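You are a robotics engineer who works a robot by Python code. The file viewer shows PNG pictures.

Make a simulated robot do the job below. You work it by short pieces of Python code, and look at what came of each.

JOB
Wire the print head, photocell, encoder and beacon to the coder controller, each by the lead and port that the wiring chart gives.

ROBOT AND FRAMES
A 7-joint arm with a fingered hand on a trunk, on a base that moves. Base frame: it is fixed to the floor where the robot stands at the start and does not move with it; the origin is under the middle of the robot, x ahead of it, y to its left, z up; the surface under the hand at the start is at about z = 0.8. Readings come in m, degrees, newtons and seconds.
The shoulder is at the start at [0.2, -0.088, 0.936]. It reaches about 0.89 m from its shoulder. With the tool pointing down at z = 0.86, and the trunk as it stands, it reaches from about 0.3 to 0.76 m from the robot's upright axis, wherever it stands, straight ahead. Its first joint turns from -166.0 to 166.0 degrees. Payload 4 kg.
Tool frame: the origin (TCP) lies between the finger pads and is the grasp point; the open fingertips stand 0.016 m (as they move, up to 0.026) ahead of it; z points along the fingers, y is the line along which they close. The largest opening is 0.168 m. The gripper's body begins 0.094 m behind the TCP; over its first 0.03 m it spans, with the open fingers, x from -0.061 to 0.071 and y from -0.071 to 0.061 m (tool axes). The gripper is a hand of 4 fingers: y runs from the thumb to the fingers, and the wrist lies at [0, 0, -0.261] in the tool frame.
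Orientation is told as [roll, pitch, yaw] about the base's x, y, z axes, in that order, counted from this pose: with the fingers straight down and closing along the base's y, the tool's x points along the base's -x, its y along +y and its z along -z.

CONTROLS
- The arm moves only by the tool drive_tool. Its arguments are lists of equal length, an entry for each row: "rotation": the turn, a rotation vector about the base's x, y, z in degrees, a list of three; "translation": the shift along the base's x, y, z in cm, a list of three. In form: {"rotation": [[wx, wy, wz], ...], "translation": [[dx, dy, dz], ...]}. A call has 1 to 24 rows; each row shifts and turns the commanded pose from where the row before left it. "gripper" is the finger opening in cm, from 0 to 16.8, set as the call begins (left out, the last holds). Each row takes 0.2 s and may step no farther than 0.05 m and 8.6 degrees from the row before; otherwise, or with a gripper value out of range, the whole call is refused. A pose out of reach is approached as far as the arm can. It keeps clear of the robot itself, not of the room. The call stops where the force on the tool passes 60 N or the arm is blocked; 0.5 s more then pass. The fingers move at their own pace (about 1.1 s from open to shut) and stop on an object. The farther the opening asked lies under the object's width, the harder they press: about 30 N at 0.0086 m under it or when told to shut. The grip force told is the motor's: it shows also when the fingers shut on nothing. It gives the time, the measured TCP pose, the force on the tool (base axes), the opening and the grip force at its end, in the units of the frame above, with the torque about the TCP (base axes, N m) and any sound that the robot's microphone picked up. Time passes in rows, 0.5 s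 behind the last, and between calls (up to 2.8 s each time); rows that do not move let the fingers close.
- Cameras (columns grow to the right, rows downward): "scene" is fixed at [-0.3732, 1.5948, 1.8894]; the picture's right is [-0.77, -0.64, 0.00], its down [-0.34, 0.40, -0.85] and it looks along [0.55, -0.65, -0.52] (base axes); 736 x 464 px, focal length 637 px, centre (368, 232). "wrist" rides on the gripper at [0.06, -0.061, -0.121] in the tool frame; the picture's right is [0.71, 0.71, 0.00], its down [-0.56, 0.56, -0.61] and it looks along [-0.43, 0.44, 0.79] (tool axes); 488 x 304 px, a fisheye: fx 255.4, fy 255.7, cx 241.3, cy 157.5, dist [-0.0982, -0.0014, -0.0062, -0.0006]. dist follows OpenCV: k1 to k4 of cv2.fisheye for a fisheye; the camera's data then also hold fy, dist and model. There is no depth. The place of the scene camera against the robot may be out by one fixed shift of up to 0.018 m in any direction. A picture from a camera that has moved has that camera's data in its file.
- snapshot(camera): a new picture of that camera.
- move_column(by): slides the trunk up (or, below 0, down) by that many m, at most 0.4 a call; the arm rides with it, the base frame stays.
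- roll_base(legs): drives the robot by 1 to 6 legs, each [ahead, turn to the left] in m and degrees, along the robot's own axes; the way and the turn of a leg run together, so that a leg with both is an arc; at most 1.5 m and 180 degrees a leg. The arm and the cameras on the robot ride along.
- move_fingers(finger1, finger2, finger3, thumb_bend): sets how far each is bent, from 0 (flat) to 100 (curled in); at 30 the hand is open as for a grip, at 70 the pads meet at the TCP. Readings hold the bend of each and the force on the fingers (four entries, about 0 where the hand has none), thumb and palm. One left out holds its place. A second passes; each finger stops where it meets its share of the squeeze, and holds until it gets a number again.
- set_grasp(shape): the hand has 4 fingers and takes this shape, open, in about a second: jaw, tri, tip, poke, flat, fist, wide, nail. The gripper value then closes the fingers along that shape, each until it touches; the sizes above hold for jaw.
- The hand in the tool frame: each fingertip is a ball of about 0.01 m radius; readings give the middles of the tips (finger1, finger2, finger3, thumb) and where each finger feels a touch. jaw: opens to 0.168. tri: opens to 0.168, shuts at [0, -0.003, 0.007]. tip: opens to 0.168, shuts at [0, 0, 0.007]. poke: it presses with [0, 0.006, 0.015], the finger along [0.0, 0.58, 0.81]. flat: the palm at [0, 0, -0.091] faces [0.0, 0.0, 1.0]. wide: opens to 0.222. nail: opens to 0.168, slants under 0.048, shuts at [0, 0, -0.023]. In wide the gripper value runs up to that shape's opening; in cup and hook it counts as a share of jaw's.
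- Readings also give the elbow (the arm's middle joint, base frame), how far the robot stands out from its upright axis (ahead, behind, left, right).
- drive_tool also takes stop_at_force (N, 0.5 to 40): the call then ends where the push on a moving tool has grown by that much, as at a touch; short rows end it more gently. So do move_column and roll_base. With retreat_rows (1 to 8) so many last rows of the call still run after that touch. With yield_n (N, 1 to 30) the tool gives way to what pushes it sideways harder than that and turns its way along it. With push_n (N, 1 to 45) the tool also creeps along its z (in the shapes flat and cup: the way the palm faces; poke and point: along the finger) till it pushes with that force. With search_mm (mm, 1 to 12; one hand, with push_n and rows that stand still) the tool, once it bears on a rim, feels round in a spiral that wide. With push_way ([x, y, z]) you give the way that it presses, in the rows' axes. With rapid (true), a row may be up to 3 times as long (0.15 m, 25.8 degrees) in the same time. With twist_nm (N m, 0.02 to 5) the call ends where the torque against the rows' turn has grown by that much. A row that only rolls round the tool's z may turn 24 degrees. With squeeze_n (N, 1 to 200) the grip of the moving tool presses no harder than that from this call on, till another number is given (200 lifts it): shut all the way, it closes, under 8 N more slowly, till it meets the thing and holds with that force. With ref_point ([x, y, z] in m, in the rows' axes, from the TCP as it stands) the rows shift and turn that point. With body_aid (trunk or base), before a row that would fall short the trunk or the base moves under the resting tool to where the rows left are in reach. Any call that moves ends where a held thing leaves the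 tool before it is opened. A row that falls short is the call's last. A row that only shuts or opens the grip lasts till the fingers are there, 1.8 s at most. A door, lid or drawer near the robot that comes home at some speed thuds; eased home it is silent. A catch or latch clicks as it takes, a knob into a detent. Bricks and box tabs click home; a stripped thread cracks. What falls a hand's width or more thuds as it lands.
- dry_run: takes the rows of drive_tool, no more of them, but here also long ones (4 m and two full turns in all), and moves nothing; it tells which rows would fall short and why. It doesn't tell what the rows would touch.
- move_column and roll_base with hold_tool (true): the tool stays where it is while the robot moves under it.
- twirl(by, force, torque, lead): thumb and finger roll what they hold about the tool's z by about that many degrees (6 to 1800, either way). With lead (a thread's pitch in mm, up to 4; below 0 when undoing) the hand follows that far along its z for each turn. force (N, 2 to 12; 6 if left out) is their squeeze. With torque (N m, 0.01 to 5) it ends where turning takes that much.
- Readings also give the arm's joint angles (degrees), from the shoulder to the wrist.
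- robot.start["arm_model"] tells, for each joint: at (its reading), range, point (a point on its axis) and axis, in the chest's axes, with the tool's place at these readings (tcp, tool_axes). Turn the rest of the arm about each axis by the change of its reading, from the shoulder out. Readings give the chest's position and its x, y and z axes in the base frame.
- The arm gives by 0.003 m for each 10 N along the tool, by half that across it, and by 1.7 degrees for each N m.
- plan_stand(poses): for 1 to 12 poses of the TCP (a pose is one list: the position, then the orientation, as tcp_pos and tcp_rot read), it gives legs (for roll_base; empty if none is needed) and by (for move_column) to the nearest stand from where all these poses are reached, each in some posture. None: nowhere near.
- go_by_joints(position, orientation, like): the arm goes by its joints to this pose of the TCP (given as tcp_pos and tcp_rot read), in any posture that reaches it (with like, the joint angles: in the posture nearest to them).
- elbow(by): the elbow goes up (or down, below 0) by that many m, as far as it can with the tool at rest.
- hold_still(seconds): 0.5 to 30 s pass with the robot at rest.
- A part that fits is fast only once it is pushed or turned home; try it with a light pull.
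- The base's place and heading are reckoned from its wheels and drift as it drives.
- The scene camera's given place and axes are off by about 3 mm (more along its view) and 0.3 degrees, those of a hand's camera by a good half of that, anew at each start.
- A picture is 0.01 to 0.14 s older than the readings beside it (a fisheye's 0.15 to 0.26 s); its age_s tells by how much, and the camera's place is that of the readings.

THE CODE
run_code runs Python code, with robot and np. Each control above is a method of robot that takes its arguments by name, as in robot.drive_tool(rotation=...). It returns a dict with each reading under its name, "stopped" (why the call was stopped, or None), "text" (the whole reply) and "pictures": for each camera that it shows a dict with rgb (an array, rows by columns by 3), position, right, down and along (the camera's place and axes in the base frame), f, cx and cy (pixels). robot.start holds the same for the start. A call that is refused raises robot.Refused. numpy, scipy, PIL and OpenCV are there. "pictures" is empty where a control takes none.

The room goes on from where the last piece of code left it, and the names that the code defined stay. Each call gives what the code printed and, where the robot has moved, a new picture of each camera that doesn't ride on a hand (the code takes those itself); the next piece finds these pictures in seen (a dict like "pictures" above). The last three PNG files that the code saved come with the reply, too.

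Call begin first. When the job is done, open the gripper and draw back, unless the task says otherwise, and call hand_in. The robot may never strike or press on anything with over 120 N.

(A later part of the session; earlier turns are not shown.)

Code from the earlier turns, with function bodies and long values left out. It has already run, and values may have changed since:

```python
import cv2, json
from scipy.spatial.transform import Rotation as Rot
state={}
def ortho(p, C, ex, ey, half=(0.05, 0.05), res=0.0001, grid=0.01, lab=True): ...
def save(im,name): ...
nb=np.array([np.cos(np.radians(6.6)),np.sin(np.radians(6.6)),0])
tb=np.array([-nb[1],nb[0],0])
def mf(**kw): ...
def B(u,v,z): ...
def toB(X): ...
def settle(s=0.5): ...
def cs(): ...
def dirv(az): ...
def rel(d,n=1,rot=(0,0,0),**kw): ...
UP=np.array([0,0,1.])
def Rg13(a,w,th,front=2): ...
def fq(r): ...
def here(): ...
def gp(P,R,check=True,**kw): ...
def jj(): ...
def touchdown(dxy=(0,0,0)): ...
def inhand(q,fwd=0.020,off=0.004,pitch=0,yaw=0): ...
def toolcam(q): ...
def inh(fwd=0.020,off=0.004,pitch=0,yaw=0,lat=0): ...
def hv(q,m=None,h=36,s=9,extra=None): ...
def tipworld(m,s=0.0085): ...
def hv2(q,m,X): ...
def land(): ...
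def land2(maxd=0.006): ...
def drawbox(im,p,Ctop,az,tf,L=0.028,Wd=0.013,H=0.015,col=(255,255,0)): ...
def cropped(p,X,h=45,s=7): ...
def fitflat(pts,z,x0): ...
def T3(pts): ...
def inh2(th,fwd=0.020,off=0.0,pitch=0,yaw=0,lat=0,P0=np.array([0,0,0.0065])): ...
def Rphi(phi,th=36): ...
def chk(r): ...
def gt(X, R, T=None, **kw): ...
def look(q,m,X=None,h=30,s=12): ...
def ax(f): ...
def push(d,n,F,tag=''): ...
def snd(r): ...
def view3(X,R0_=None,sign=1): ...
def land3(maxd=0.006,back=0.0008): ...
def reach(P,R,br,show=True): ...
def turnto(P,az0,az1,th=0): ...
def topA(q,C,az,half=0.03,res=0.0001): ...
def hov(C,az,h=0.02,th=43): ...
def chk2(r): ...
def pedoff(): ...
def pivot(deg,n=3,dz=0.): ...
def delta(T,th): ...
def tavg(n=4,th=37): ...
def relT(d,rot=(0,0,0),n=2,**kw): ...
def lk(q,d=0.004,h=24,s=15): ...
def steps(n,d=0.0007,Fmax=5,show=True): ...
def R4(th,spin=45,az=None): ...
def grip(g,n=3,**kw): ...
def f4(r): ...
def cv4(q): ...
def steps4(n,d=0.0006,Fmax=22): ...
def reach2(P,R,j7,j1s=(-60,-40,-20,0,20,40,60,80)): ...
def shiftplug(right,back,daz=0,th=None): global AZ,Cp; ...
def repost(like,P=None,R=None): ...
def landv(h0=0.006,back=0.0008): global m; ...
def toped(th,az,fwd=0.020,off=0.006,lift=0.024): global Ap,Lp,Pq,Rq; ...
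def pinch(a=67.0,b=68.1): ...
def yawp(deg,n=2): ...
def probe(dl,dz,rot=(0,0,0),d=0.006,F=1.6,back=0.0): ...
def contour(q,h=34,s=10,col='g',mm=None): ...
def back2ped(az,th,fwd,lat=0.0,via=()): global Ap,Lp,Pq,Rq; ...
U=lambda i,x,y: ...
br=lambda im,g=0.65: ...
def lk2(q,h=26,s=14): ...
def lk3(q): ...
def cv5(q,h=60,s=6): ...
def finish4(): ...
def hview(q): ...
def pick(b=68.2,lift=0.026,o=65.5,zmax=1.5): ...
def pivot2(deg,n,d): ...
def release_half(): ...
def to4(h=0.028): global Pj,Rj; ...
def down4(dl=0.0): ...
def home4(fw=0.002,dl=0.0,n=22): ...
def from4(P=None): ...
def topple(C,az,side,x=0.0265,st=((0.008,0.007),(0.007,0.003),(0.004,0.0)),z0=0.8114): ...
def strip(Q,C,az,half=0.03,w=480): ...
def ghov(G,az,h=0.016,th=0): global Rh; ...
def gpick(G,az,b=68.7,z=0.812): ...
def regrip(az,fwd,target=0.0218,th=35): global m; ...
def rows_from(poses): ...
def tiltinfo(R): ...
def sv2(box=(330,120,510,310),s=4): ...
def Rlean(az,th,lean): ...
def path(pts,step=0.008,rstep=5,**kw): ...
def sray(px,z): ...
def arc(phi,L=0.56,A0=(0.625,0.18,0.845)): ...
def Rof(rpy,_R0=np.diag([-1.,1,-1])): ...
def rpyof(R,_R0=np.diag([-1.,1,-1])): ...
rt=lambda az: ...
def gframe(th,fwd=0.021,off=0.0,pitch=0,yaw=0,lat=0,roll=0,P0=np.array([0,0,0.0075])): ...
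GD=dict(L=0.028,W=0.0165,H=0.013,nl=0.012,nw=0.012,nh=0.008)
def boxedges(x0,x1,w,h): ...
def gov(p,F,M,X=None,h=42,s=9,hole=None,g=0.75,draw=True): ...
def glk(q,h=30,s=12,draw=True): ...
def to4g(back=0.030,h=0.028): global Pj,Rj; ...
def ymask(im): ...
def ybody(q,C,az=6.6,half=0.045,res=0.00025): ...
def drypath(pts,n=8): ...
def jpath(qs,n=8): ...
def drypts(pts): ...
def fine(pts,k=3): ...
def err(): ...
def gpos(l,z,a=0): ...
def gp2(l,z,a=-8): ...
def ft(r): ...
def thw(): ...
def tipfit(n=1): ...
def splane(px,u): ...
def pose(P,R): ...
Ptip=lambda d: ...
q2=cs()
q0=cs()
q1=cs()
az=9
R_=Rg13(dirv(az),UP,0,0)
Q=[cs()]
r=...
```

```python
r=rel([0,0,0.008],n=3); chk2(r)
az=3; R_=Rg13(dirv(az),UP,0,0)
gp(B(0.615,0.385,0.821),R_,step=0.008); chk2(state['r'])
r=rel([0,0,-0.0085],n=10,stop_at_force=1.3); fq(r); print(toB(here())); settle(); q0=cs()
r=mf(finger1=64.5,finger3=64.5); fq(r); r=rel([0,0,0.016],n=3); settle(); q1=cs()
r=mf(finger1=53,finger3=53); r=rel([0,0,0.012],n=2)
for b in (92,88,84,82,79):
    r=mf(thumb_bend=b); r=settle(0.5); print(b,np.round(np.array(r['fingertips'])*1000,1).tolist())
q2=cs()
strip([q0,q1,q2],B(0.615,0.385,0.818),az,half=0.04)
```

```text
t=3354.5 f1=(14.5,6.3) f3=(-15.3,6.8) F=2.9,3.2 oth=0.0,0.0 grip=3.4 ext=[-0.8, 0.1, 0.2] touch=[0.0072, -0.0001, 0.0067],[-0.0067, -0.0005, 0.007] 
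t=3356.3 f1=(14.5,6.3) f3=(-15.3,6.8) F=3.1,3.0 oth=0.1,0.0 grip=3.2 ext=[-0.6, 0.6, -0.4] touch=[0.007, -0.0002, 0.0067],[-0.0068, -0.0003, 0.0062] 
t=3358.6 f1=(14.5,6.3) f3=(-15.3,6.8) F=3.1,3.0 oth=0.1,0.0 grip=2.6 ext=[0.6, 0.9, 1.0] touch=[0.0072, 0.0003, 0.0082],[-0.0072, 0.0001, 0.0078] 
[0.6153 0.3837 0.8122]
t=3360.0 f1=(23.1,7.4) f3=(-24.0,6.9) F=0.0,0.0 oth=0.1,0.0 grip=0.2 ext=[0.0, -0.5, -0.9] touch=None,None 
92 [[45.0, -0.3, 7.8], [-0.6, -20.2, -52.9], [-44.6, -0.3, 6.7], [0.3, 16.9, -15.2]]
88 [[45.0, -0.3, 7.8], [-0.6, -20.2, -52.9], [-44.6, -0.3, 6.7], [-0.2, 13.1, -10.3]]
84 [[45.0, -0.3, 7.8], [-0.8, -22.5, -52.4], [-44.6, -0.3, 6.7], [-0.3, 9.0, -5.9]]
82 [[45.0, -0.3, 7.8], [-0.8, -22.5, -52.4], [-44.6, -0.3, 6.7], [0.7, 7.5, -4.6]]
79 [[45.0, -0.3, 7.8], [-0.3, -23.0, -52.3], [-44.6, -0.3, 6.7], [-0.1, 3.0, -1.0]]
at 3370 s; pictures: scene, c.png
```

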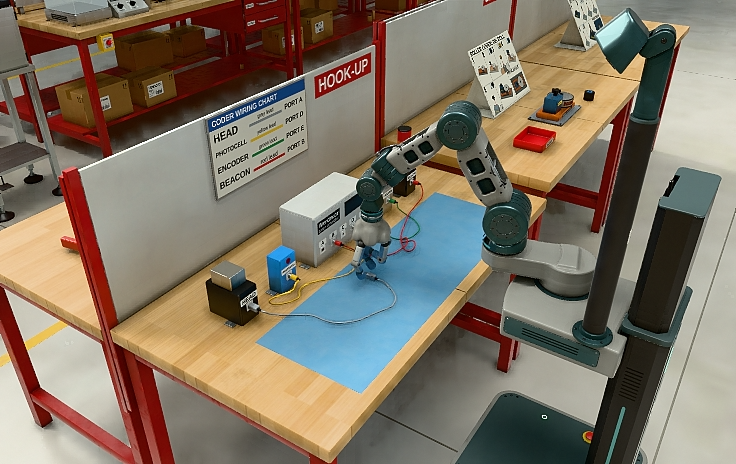

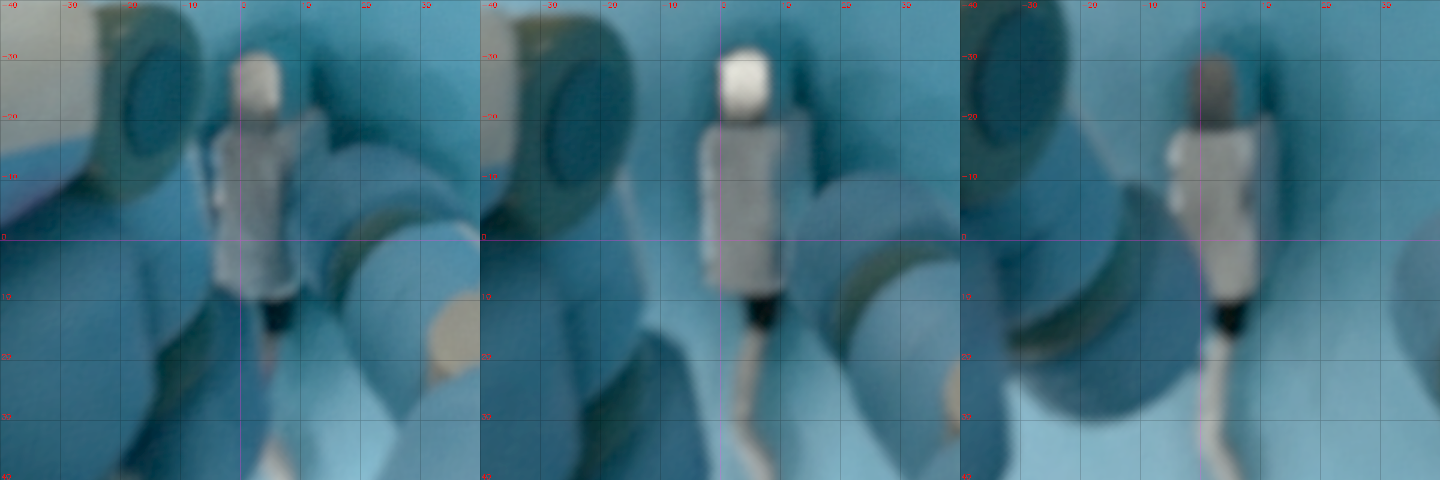

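```python
G=B(0.620,0.3825,0.8127); az=4; Ag=dirv(az); L=np.cross(UP,Ag); Rv=Rg13(Ag,UP,0,0)
gp(gp2(-22,0.836,a=-0.5),Rv,step=0.01); r=mf(thumb_bend=84); r=settle(); ft(r)
gp(gp2(-22,0.8127,a=-0.5),Rv,step=0.004); r=settle(); ft(r); Q=[cs()]
for l in (-6,4,12,17):
    gp(gp2(l,0.8127,a=-0.5),Rv,step=0.002); r=settle(); ft(r); Q.append(cs())
strip(Q,gp2(8,0.8145,a=0),az,half=0.04)
```

```text
t 3372.8 F [0.0, 0.0, 0.0, 0.1, 0.0, 0.0] ext [-0.15, 0.3, 0.14] pos [ -1.5 -21.2] 0.8367 tips [[45.0, -0.3, 7.8], [-44.6, -0.3, 6.7], [0.3, 7.9, -5.7]] touch [None, None, None, None] 
t 3375.1 F [0.0, 0.0, 0.0, 0.0, 0.1, 0.1] ext [0.09, -0.34, -0.19] pos [ -0.4 -23.3] 0.8111 tips [[45.0, -0.3, 7.8], [-44.6, -0.3, 6.7], [0.3, 7.9, -5.7]] touch [None, None, None, None] 
t 3378.0 F [0.0, 0.0, 0.0, 0.1, 0.0, 0.1] ext [0.32, 0.23, -0.13] pos [-0.9 -6.1] 0.8139 tips [[45.0, -0.3, 7.8], [-44.6, -0.3, 6.7], [0.3, 7.9, -5.7]] touch [None, None, None, None] 
t 3380.0 F [0.0, 0.0, 0.0, 0.0, 0.1, 0.0] ext [-0.09, 0.36, 0.18] pos [0.3 3.5] 0.8125 tips [[45.0, -0.3, 7.8], [-44.6, -0.3, 6.7], [-0.5, 7.9, -7.1]] touch [None, None, None, None] 
t 3381.7 F [0.0, 0.1, 0.0, 0.0, 0.2, 0.0] ext [0.13, 0.39, 0.15] pos [-0.9 13. ] 0.8123 tips [[45.0, -0.3, 7.8], [-44.6, -0.3, 6.7], [-0.5, 7.9, -7.1]] touch [None, None, None, None] 
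t 3383.1 F [0.0, 0.0, 0.0, 0.0, 0.1, 0.0] ext [-0.54, -0.22, 0.05] pos [ 0.4 15.1] 0.8123 tips [[45.0, -0.3, 7.8], [-44.6, -0.3, 6.7], [-0.5, 7.9, -7.1]] touch [None, None, None, None]
at 3383 s; pictures: scene, c.png
```

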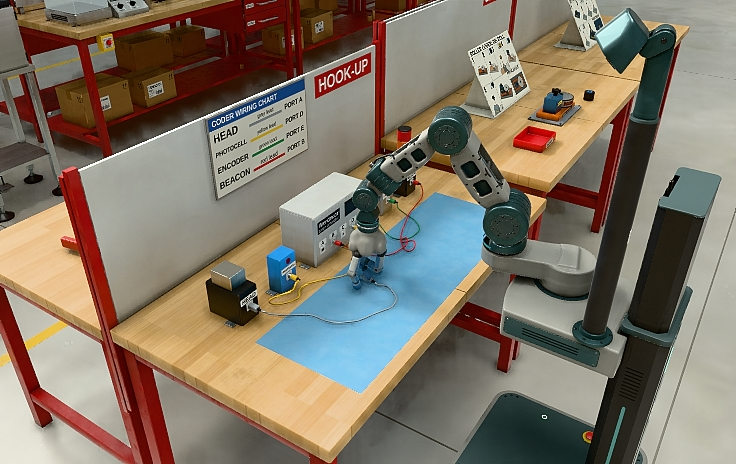

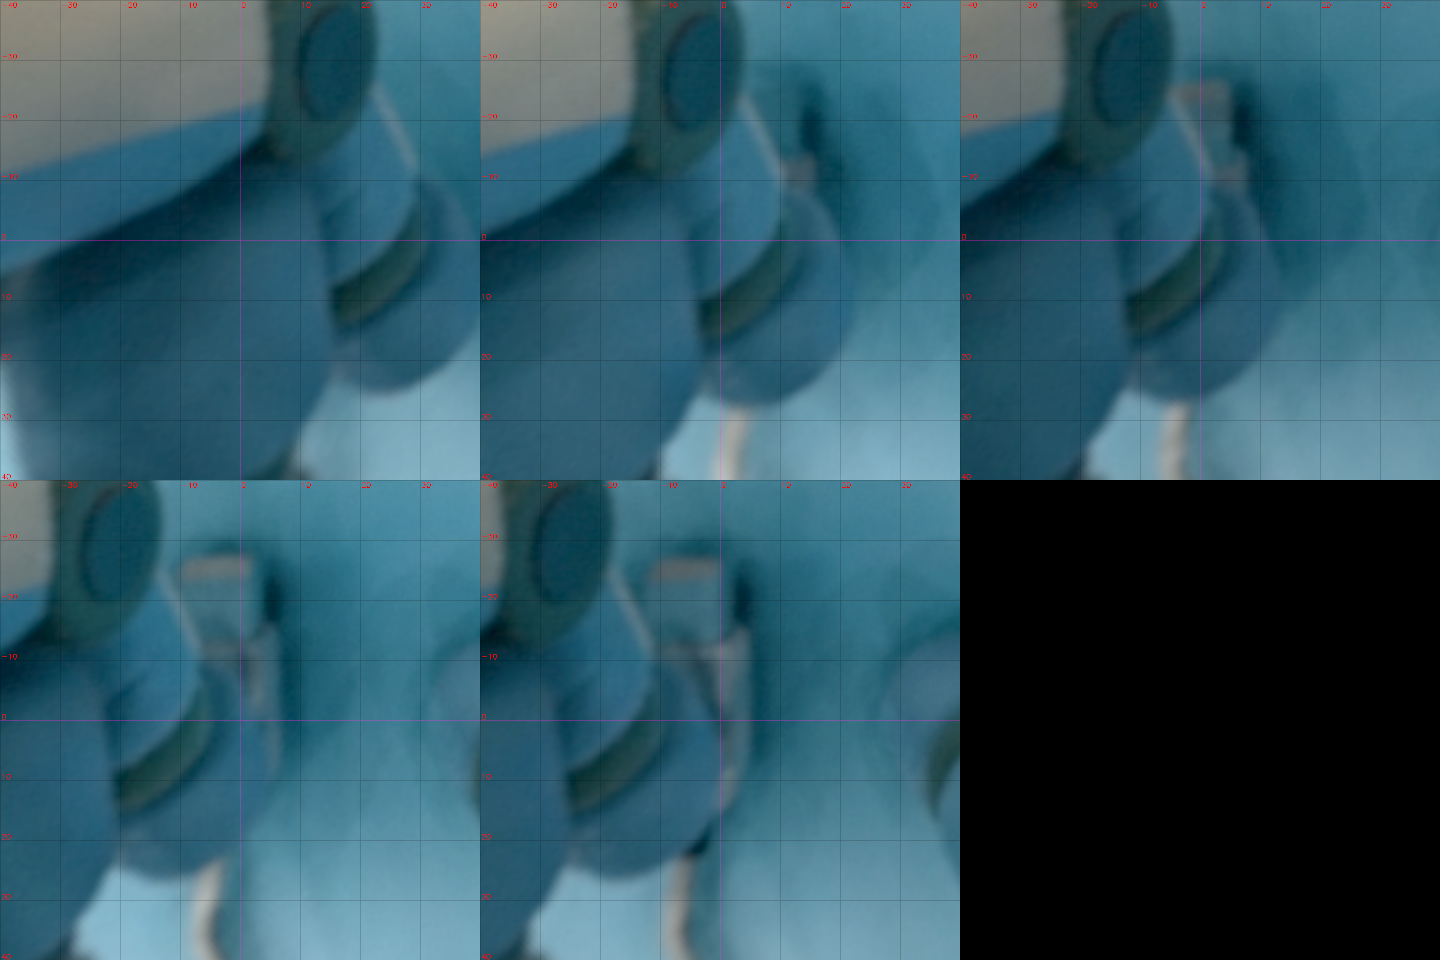

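```python
gp(gp2(15,0.8135,a=-2.5),Rv,step=0.001); r=settle(); ft(r); Q=[cs()]
r=mf(finger1=61,finger3=61); r=settle(); ft(r); Q.append(cs())
r=mf(thumb_bend=82); r=settle(); ft(r); Q.append(cs())
strip(Q,gp2(14.5,0.8145,a=0),az,half=0.035)
```

```text
t 3384.6 F [0.1, 0.0, 0.0, 0.1, 0.0, 0.0] ext [0.39, 0.09, 0.08] pos [-3.7 15.5] 0.8141 tips [[45.0, -0.3, 7.8], [-44.6, -0.3, 6.7], [-0.5, 7.9, -7.1]] touch [None, None, None, None] 
t 3386.0 F [0.0, 0.0, 0.0, 0.0, 0.1, 0.0] ext [-0.4, 0.25, -0.19] pos [-3.7 15.5] 0.8141 tips [[27.3, -0.2, 7.1], [-28.6, 0.2, 7.0], [-0.5, 7.9, -7.1]] touch [None, None, None, None] 
t 3387.4 F [0.0, 0.0, 0.0, 0.1, 0.2, 0.1] ext [0.06, -0.06, 0.33] pos [-3.7 15.5] 0.8141 tips [[27.3, -0.2, 7.1], [-28.6, 0.2, 7.0], [0.2, 6.9, -4.9]] touch [None, None, None, None]
at 3387 s; pictures: scene, c.png
```

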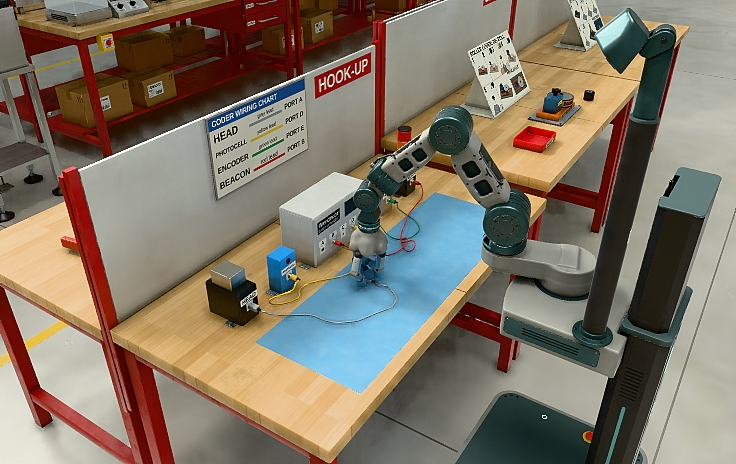

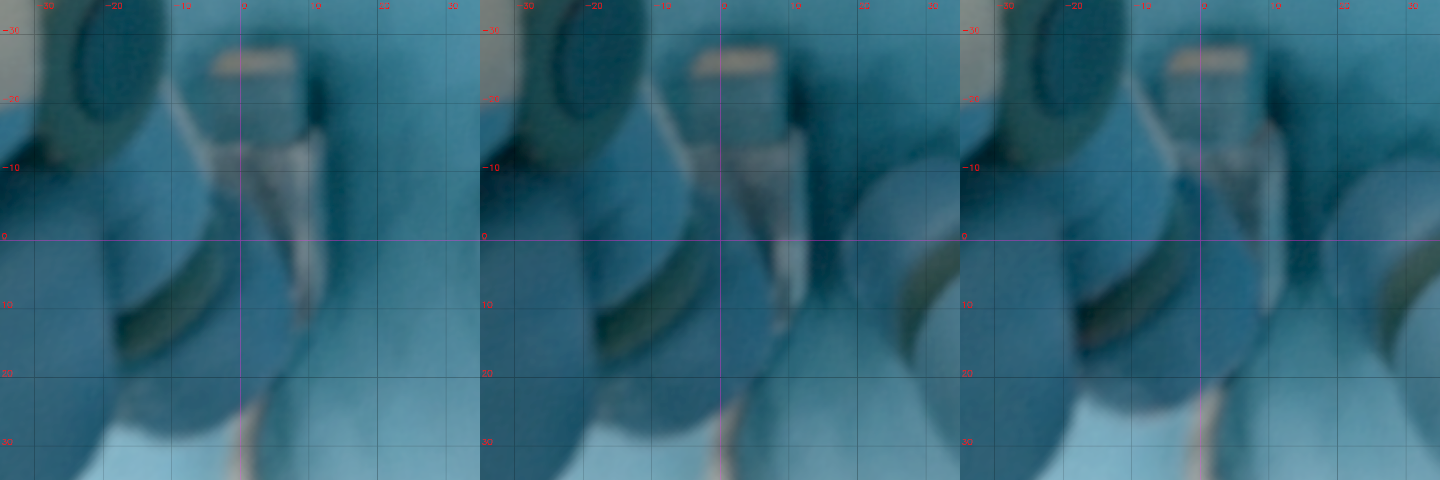

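```python
r=rel(-0.001*L,n=1); Q=[]
for i in range(5):
    r=rel([0,0,-0.0005],n=1); r=settle(); ft(r)
    ff=r['finger forces']
    if ff[4]>1.3 or ff[0]>0.3 or ff[2]>0.3: break
Q.append(cs())
strip(Q,gp2(14.5,0.8145,a=0),az,half=0.035)
```

```text
t 3388.5 F [0.0, 0.0, 0.0, 0.0, 0.2, 0.0] ext [0.05, -0.17, -0.18] pos [-3.7 15.5] 0.8141 tips [[27.3, -0.2, 7.1], [-28.6, 0.2, 7.0], [0.2, 6.9, -4.9]] touch [None, None, None, None] 
t 3389.7 F [0.0, 0.0, 0.1, 0.0, 0.1, 0.0] ext [0.61, -0.38, -0.02] pos [-2.1 14.9] 0.8129 tips [[27.3, -0.2, 7.1], [-28.6, 0.2, 7.0], [0.3, 8.4, -5.2]] touch [None, None, None, None] 
t 3390.9 F [0.1, 0.1, 0.0, 0.0, 0.1, 0.0] ext [0.0, -0.23, 0.39] pos [-2.1 14.9] 0.813 tips [[27.3, -0.2, 7.1], [-28.6, 0.2, 7.0], [0.3, 7.6, -5.6]] touch [None, None, None, None] 
t 3392.3 F [0.0, 0.1, 0.0, 0.0, 0.3, 0.0] ext [-0.2, 0.2, 0.49] pos [-2.6 15.7] 0.812 tips [[27.3, -0.2, 7.1], [-28.6, 0.2, 7.0], [0.5, 7.4, -4.7]] touch [None, None, None, [-0.0026, 0.0115, 0.0052]] 
t 3393.1 F [0.0, 0.1, 0.1, 0.0, 0.1, 0.0] ext [-0.07, -0.03, 0.43] pos [-2.7 15.7] 0.8118 tips [[27.3, -0.2, 7.1], [-28.6, 0.2, 7.0], [0.4, 9.6, -6.2]] touch [None, None, None, None]
at 3393 s; pictures: scene, c.png
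```

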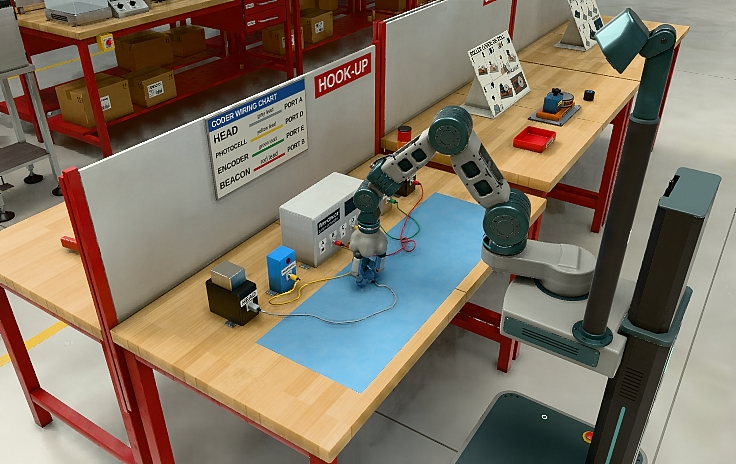

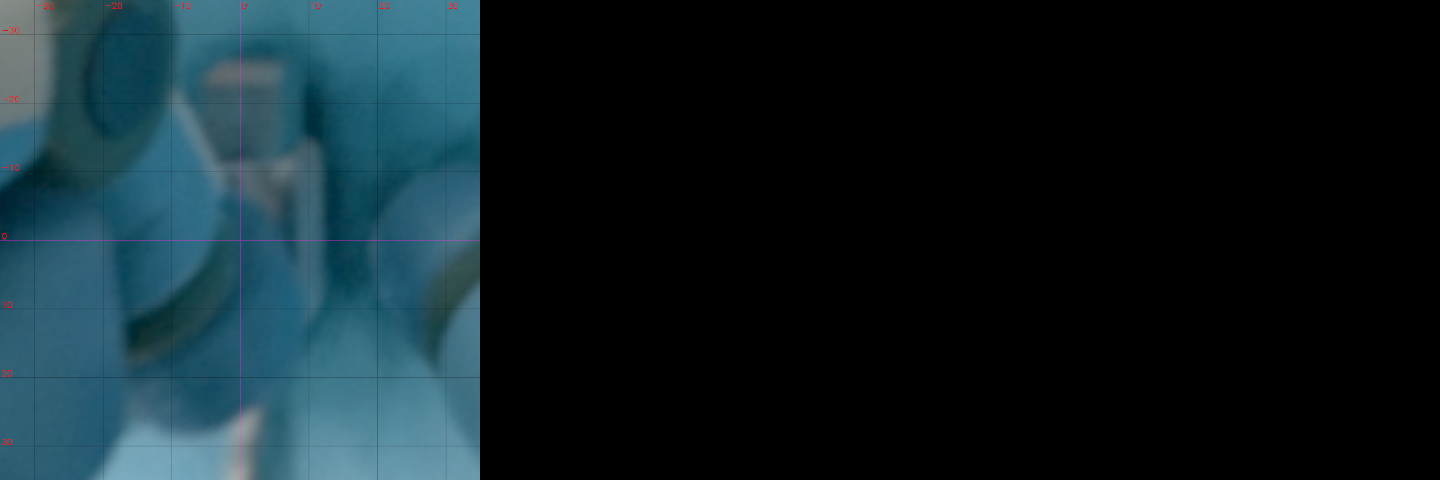

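```python
q0=cs()
r=mf(thumb_bend=80); r=settle(); ft(r); q1=cs()
r=mf(thumb_bend=78); r=settle(); ft(r); q2=cs()
strip([q0,q1,q2],gp2(14.5,0.8145,a=0),az,half=0.035)
save(sv2((340,255,390,300),16),'b.png')
```

```text
t 3395.1 F [0.0, 0.1, 0.0, 0.0, 1.8, 0.0] ext [0.2, 0.41, 2.38] pos [-3.7 16.2] 0.8127 tips [[27.3, -0.2, 7.1], [-28.6, 0.2, 7.0], [0.2, 5.6, -3.3]] touch [None, None, None, [0.0, 0.0084, 0.0063]] 
t 3396.9 F [0.1, 0.0, 0.0, 0.0, 7.3, 0.0] ext [3.39, 0.65, 12.86] pos [-1.1 14.5] 0.8158 tips [[27.3, -0.2, 7.1], [-28.6, 0.2, 7.0], [-0.1, 2.1, -1.8]] touch [None, None, None, [0.0, 0.0035, 0.0086]]
at 3397 s; pictures: scene, c.png, b.png
```

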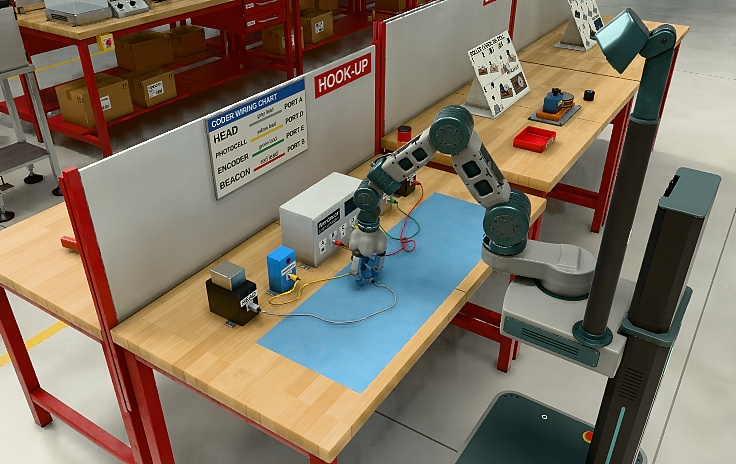

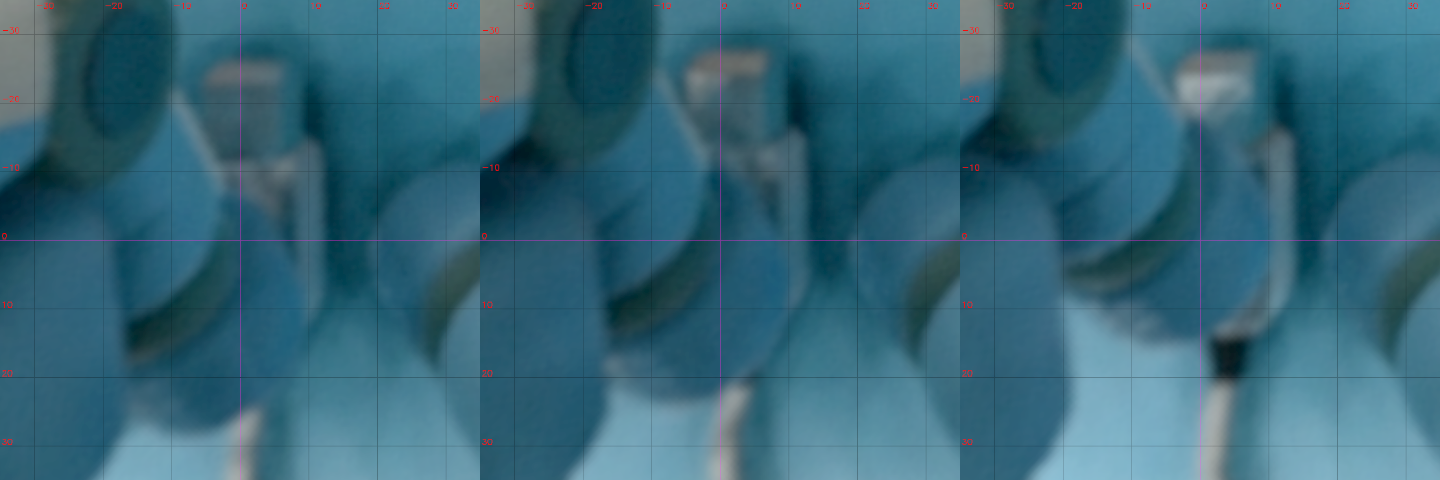

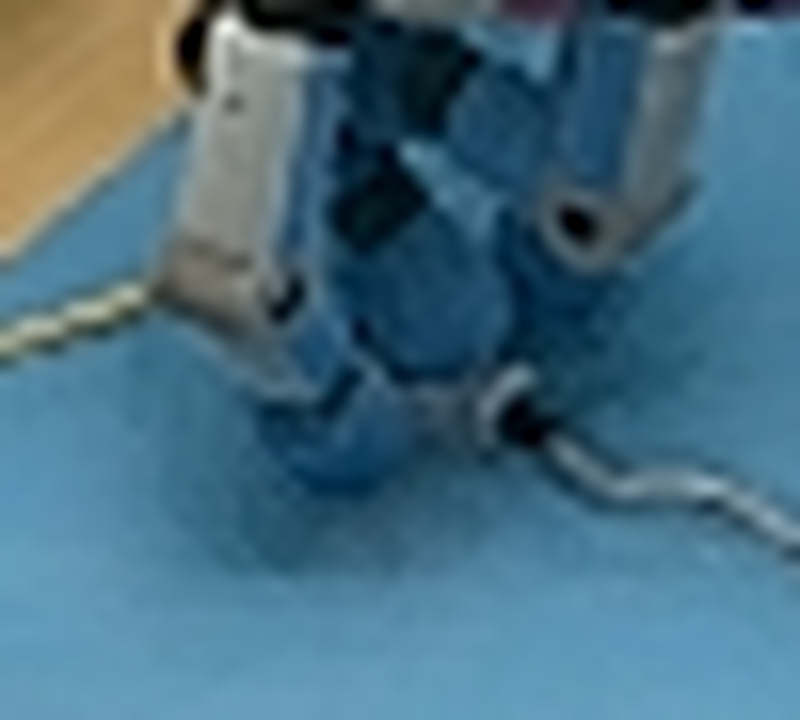

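```python
r=mf(thumb_bend=80); r=settle(); ft(r); q0=cs()
r=mf(thumb_bend=81); r=settle(); ft(r); q1=cs()
strip([q0,q1],gp2(14.5,0.8145,a=0),az,half=0.035)
save(sv2((340,255,390,300),16),'b.png')
```

```text
t 3399.0 F [0.0, 0.0, 0.0, 0.1, 11.6, 0.1] ext [0.78, 0.31, 11.78] pos [-2.  15.7] 0.8164 tips [[27.3, -0.2, 7.1], [-28.6, 0.2, 7.0], [0.7, -1.3, -0.1]] touch [None, None, None, [-0.0016, -0.0007, 0.0101]] 
t 3400.8 F [0.0, 0.0, 0.1, 0.1, 2.4, 0.1] ext [-0.83, -0.08, 1.68] pos [-3.5 15.4] 0.812 tips [[27.3, -0.2, 7.1], [-28.6, 0.2, 7.0], [0.3, 6.7, -4.4]] touch [None, None, None, [-0.0065, 0.0093, 0.0059]]
at 3401 s; pictures: scene, c.png, b.png
```

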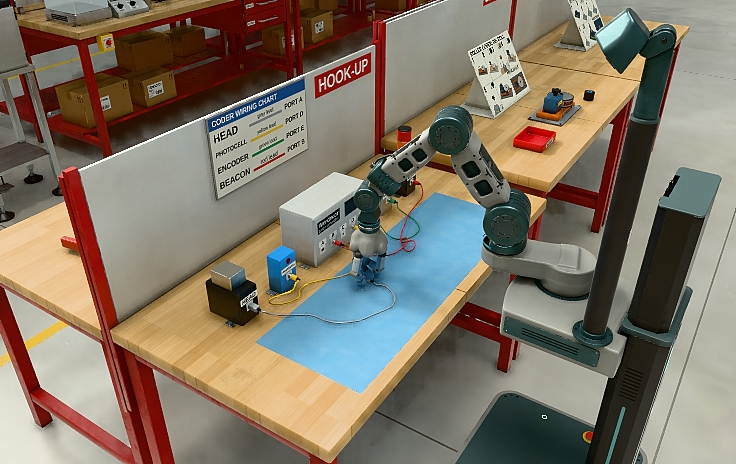

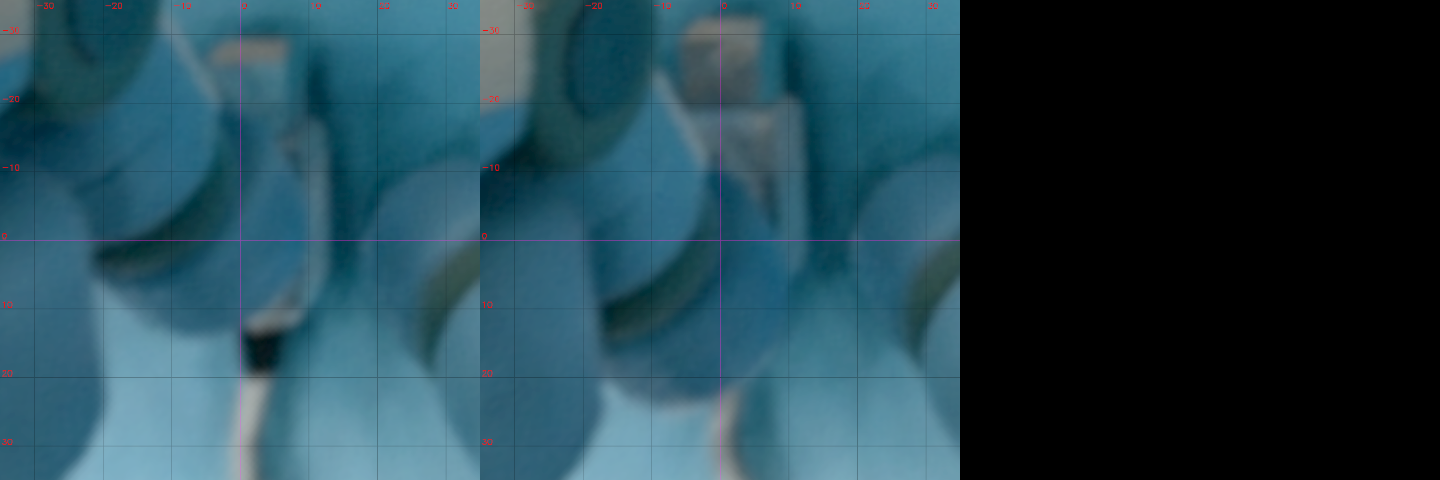

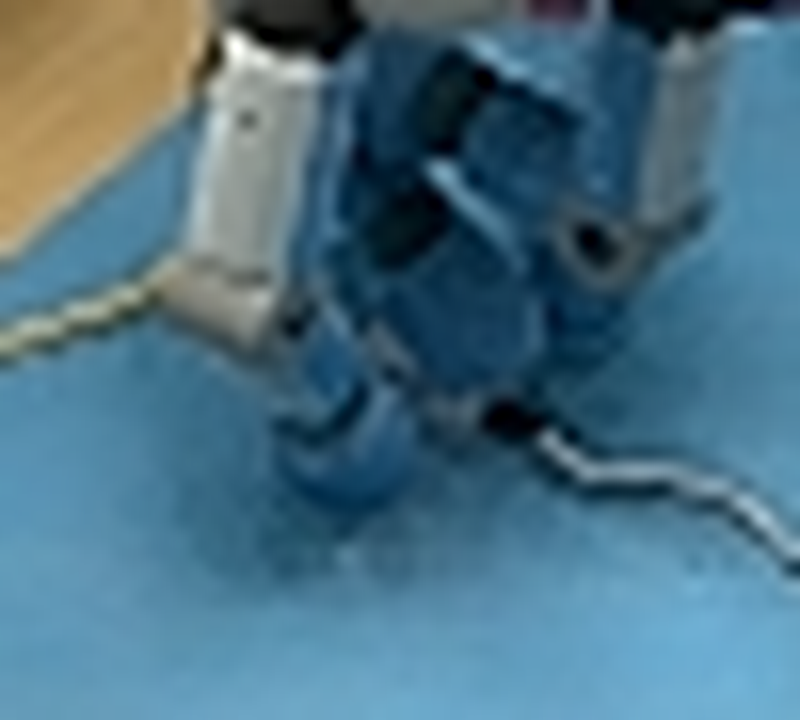

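```python
def wov(q,rear,azp,pitch,roll=0,C=None,half=0.03,res=0.0001,zpl=0.8145,draw=True):
    # rear = world point of the middle of the rear-lower edge
    a=dirv(azp); l=np.cross(UP,a)
    M=np.array([a,l,UP]).T@Rot.from_euler('yx',[-pitch,roll],degrees=True).as_matrix()
    F=rear+M@np.array([GD['L'],0,GD['H']/2])
    C=np.array(C); C[2]=zpl
    im=br(ortho(q,C,-L,-Ag,half=(half,half),res=res,grid=0),0.55)
    def tf(X):
        d=X-q['position']; Y=q['position']+d*(zpl-q['position'][2])/d[2]
        return tuple(int(round(8*x)) for x in ((half+(Y-C)@(-L))/res,(half+(Y-C)@(-Ag))/res))
    if draw:
      for E,col in ((boxedges(-GD['L'],0,GD['W'],GD['H']),(255,255,0)),(boxedges(0,GD['nl'],GD['nw'],GD['nh']),(255,0,255))):
        for e0,e1 in E:
            if (e0[2]<0 and e1[2]<0 and e0[1]>0 and e1[1]>0): continue
            cv2.line(im,tf(F+M@e0),tf(F+M@e1),col,1,cv2.LINE_AA,3)
    return im
Cc=gp2(13,0,a=8)
save(np.hstack([wov(q1,gp2(12.5,0.8007,a=-10),4,0,C=Cc,half=0.026),wov(q1,gp2(12.5,0.8007,a=-6),4,10,C=Cc,half=0.026),wov(q1,gp2(12.5,0.8007,a=-2),4,20,C=Cc,half=0.026)]),'c.png')
save(np.hstack([wov(q0,gp2(12.5,0.8007,a=-12.5),4,0,C=Cc,half=0.026),wov(q0,gp2(12.5,0.8007,a=-12.5),4,0,C=Cc,half=0.026,draw=False),wov(q1,gp2(12.5,0.8007,a=-2),4,20,C=Cc,half=0.026,draw=False)]),'b.png')
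```

```text
at 3401 s; pictures: c.png, b.png
```

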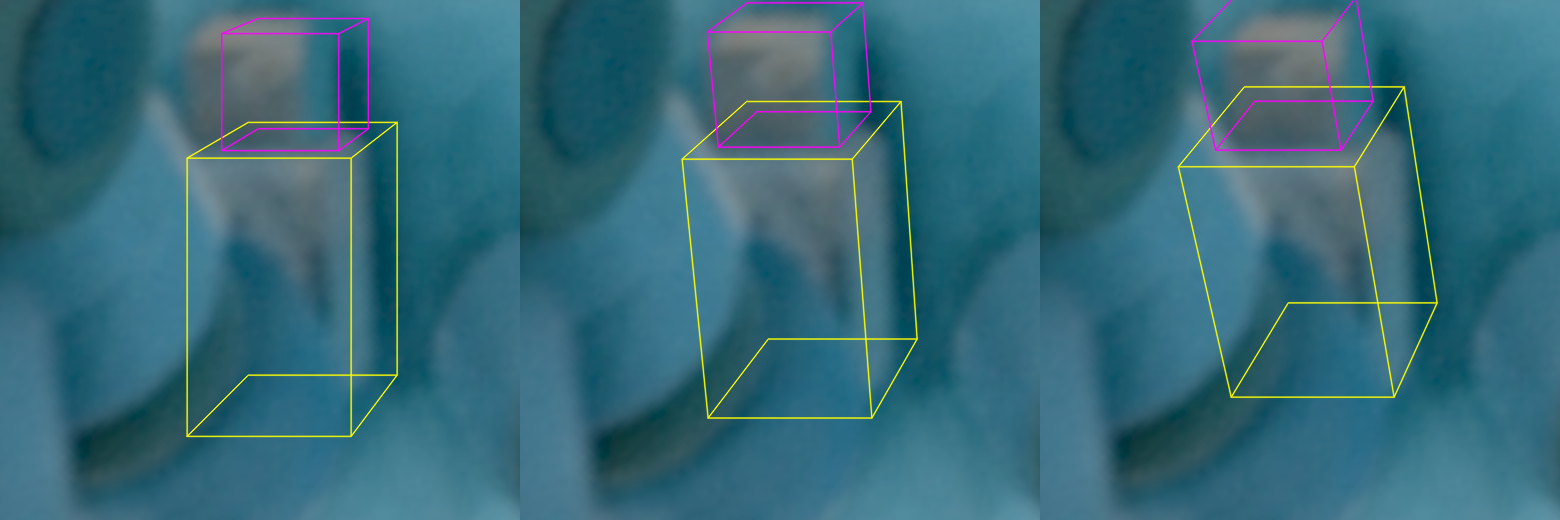

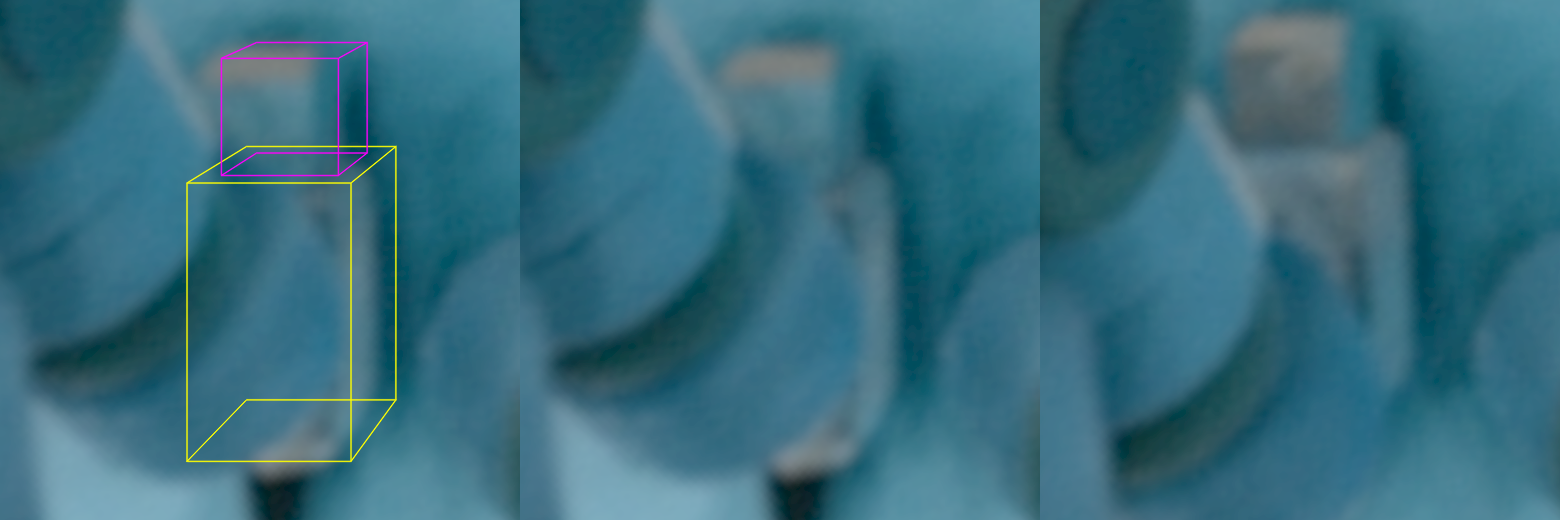

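```python
r=rel([0,0,0.003],n=2); r=mf(finger1=53,finger3=53); r=rel([0,0,0.024],n=4)
r=mf(thumb_bend=74); r=mf(thumb_bend=82); r=settle(); ft(r)
gp(gp2(12,0.842,a=0),Rv,step=0.005); settle(); q=cs()
save(br(topA(q,gp2(0,0.817,a=0),az,0.035)),'c.png')
```

```text
t 3406.1 F [0.0, 0.1, 0.0, 0.0, 0.1, 0.2] ext [-0.01, 0.29, 0.2] pos [-3.  14.7] 0.8386 tips [[46.4, -1.4, 6.8], [-44.3, 0.2, 7.1], [0.1, 5.6, -4.2]] touch [None, None, None, None]
at 3407 s; pictures: scene, c.png
```

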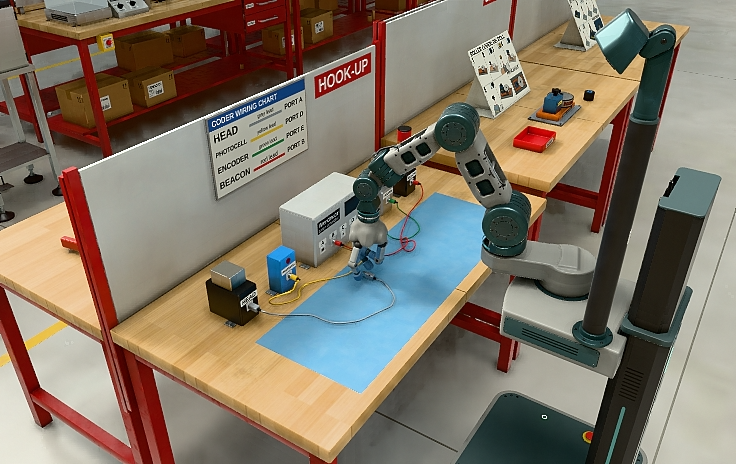

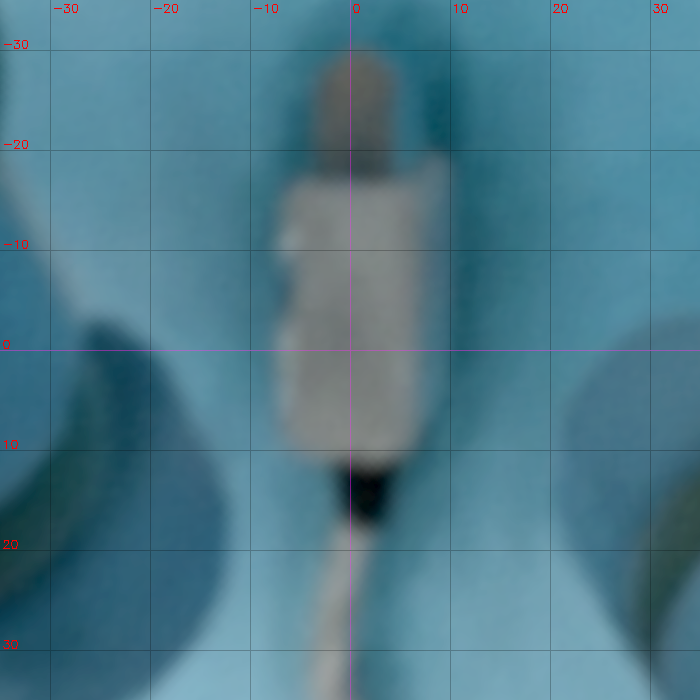

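```python
G=G+0.0028*Ag
r=mf(thumb_bend=74); r=mf(thumb_bend=83); r=settle(); ft(r)
gp(gp2(-22,0.836,a=0.5),Rv,step=0.01)
gp(gp2(-22,0.8135,a=0.5),Rv,step=0.004); r=settle(); ft(r); Q=[]
for l in (-6,4,11,15):
    gp(gp2(l,0.8135,a=0.5),Rv,step=0.002); r=settle(); ft(r); Q.append(cs())
r=mf(finger1=62,finger3=62); r=settle(); ft(r); Q.append(cs())
strip(Q,gp2(14.5,0.8135,a=0),az,half=0.035)
```

```text
t 3409.7 F [0.1, 0.0, 0.0, 0.1, 0.1, 0.0] ext [0.27, -0.52, 0.32] pos [-4.1 12.8] 0.8419 tips [[46.4, -1.4, 6.8], [-44.3, 0.2, 7.1], [0.3, 7.3, -5.0]] touch [None, None, None, None] 
t 3412.9 F [0.0, 0.0, 0.0, 0.0, 0.0, 0.0] ext [0.25, -0.36, -0.13] pos [  1.1 -22.7] 0.8134 tips [[46.4, -1.4, 6.8], [-44.3, 0.2, 7.1], [0.3, 7.3, -5.0]] touch [None, None, None, None] 
t 3415.7 F [0.0, 0.0, 0.0, 0.1, 0.0, 0.0] ext [0.14, -0.22, 0.18] pos [ 0.7 -7.5] 0.8149 tips [[46.4, -1.4, 6.8], [-44.3, 0.2, 7.1], [0.3, 7.3, -5.0]] touch [None, None, None, None] 
t 3417.8 F [0.0, 0.0, 0.1, 0.1, 0.2, 0.0] ext [-0.1, -0.01, 0.11] pos [0.1 5.9] 0.8131 tips [[46.4, -1.4, 6.8], [-44.3, 0.2, 7.1], [0.3, 7.3, -5.0]] touch [None, None, None, None] 
t 3419.1 F [0.0, 0.0, 0.0, 0.0, 0.1, 0.0] ext [0.05, -0.02, 0.46] pos [ 0.  11.5] 0.8136 tips [[46.4, -1.4, 6.8], [-44.3, 0.2, 7.1], [0.3, 7.3, -5.0]] touch [None, None, None, None] 
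t 3420.5 F [0.1, 0.1, 0.0, 0.0, 0.1, 0.1] ext [-0.21, 0.19, 0.36] pos [ 1.6 14.1] 0.8126 tips [[46.4, -1.4, 6.8], [-44.3, 0.2, 7.1], [0.3, 7.3, -5.0]] touch [None, None, None, None] 
t 3421.8 F [0.1, 0.0, 0.1, 0.0, 0.1, 0.1] ext [0.01, 0.02, -0.18] pos [ 1.6 14.2] 0.8125 tips [[27.1, 0.3, 7.3], [-27.4, 0.3, 7.9], [0.3, 7.3, -5.0]] touch [None, None, None, None]
at 3422 s; pictures: scene, c.png
```

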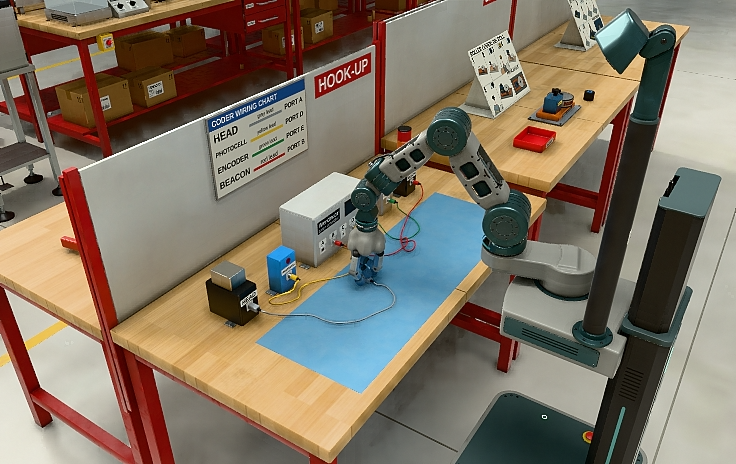

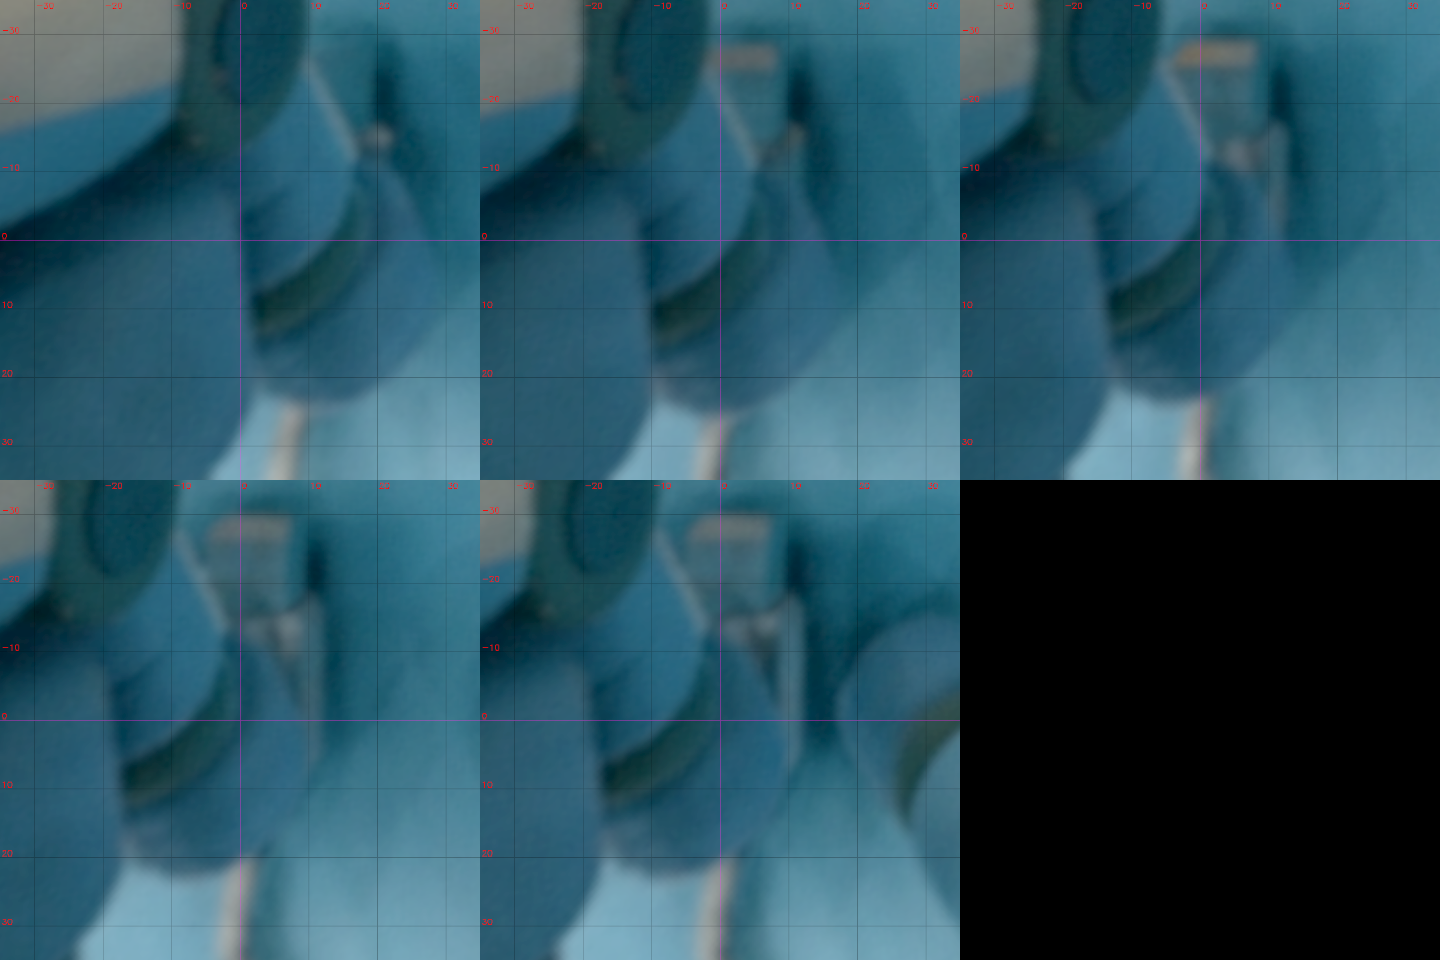

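```python
def tv(q,half=0.032,w=480,z=0.006): return cv2.resize(ortho(toolcam(q),[0,-0.004,z],[1,0,0],[0,1,0],half=(half,half),res=0.0001),(w,w))
def tstrip(Q,**k):
    ims=[tv(x,**k) for x in Q]
    while len(ims)%3: ims.append(np.zeros_like(ims[0]))
    save(br(np.vstack([np.hstack(ims[i:i+3]) for i in range(0,len(ims),3)]),0.55),'c.png')
Q=[cs()]
for i in range(5):
    r=rel([0,0,-0.0005],n=1); r=settle(); ft(r)
    ff=r['finger forces']
    if ff[4]>1.0 or ff[0]>0.3 or ff[2]>0.3: break
Q.append(cs())
for i in range(3):
    r=rel(-0.001*Ag,n=1); r=settle(); ft(r); Q.append(cs())
tstrip(Q)
```

```text
t 3422.6 F [0.0, 0.1, 0.0, 0.0, 0.0, 0.1] ext [0.11, 0.02, 0.05] pos [ 1.6 14.2] 0.8125 tips [[27.1, 0.3, 7.3], [-27.4, 0.3, 7.9], [0.3, 7.3, -5.0]] touch [None, None, None, None] 
t 3423.8 F [0.0, 0.1, 0.1, 0.0, 0.1, 0.0] ext [0.14, 0.21, 0.19] pos [ 0.1 14.6] 0.8117 tips [[27.1, 0.3, 7.3], [-27.4, 0.3, 7.9], [-0.5, 7.7, -5.9]] touch [None, None, None, None] 
t 3424.5 F [0.1, 0.1, 0.0, 0.0, 0.0, 0.0] ext [-0.17, 0.02, 0.12] pos [ 0.1 14.6] 0.8117 tips [[27.1, 0.3, 7.3], [-27.4, 0.3, 7.9], [-0.5, 7.7, -5.9]] touch [None, None, None, None] 
t 3425.3 F [0.1, 0.0, 0.0, 0.1, 0.0, 0.0] ext [0.39, -0.1, 0.26] pos [ 0.1 14.6] 0.8117 tips [[27.1, 0.3, 7.3], [-27.4, 0.3, 7.9], [-0.5, 7.7, -5.9]] touch [None, None, None, None] 
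t 3426.5 F [0.1, 0.1, 0.0, 0.0, 0.0, 0.0] ext [0.36, 0.47, 0.82] pos [ 1.2 14.6] 0.8109 tips [[27.1, 0.3, 7.3], [-27.4, 0.3, 7.9], [0.3, 10.0, -6.8]] touch [None, None, None, None] 
t 3428.4 F [0.0, 0.1, 0.1, 0.0, 1.2, 0.0] ext [-0.44, 0.36, 0.31] pos [ 0.2 14.1] 0.8119 tips [[27.1, 0.3, 7.3], [-27.4, 0.3, 7.9], [-0.2, 9.6, -5.9]] touch [None, None, None, [-0.0006, 0.0119, 0.0051]] 
t 3429.7 F [0.1, 0.0, 0.0, 0.1, 1.8, 0.0] ext [-0.34, 0.27, 0.34] pos [-2.5 14.4] 0.8111 tips [[27.1, 0.3, 7.3], [-27.4, 0.3, 7.9], [0.0, 7.9, -5.7]] touch [None, None, None, [-0.0007, 0.0111, 0.005]] 
t 3431.1 F [0.0, 0.0, 0.0, 0.1, 2.2, 0.1] ext [-0.23, -0.31, 1.61] pos [-1.6 14.5] 0.8101 tips [[27.1, 0.3, 7.3], [-27.4, 0.3, 7.9], [0.7, 8.3, -6.5]] touch [None, None, None, [-0.0018, 0.0114, 0.0051]]
at 3431 s; pictures: scene, c.png
```

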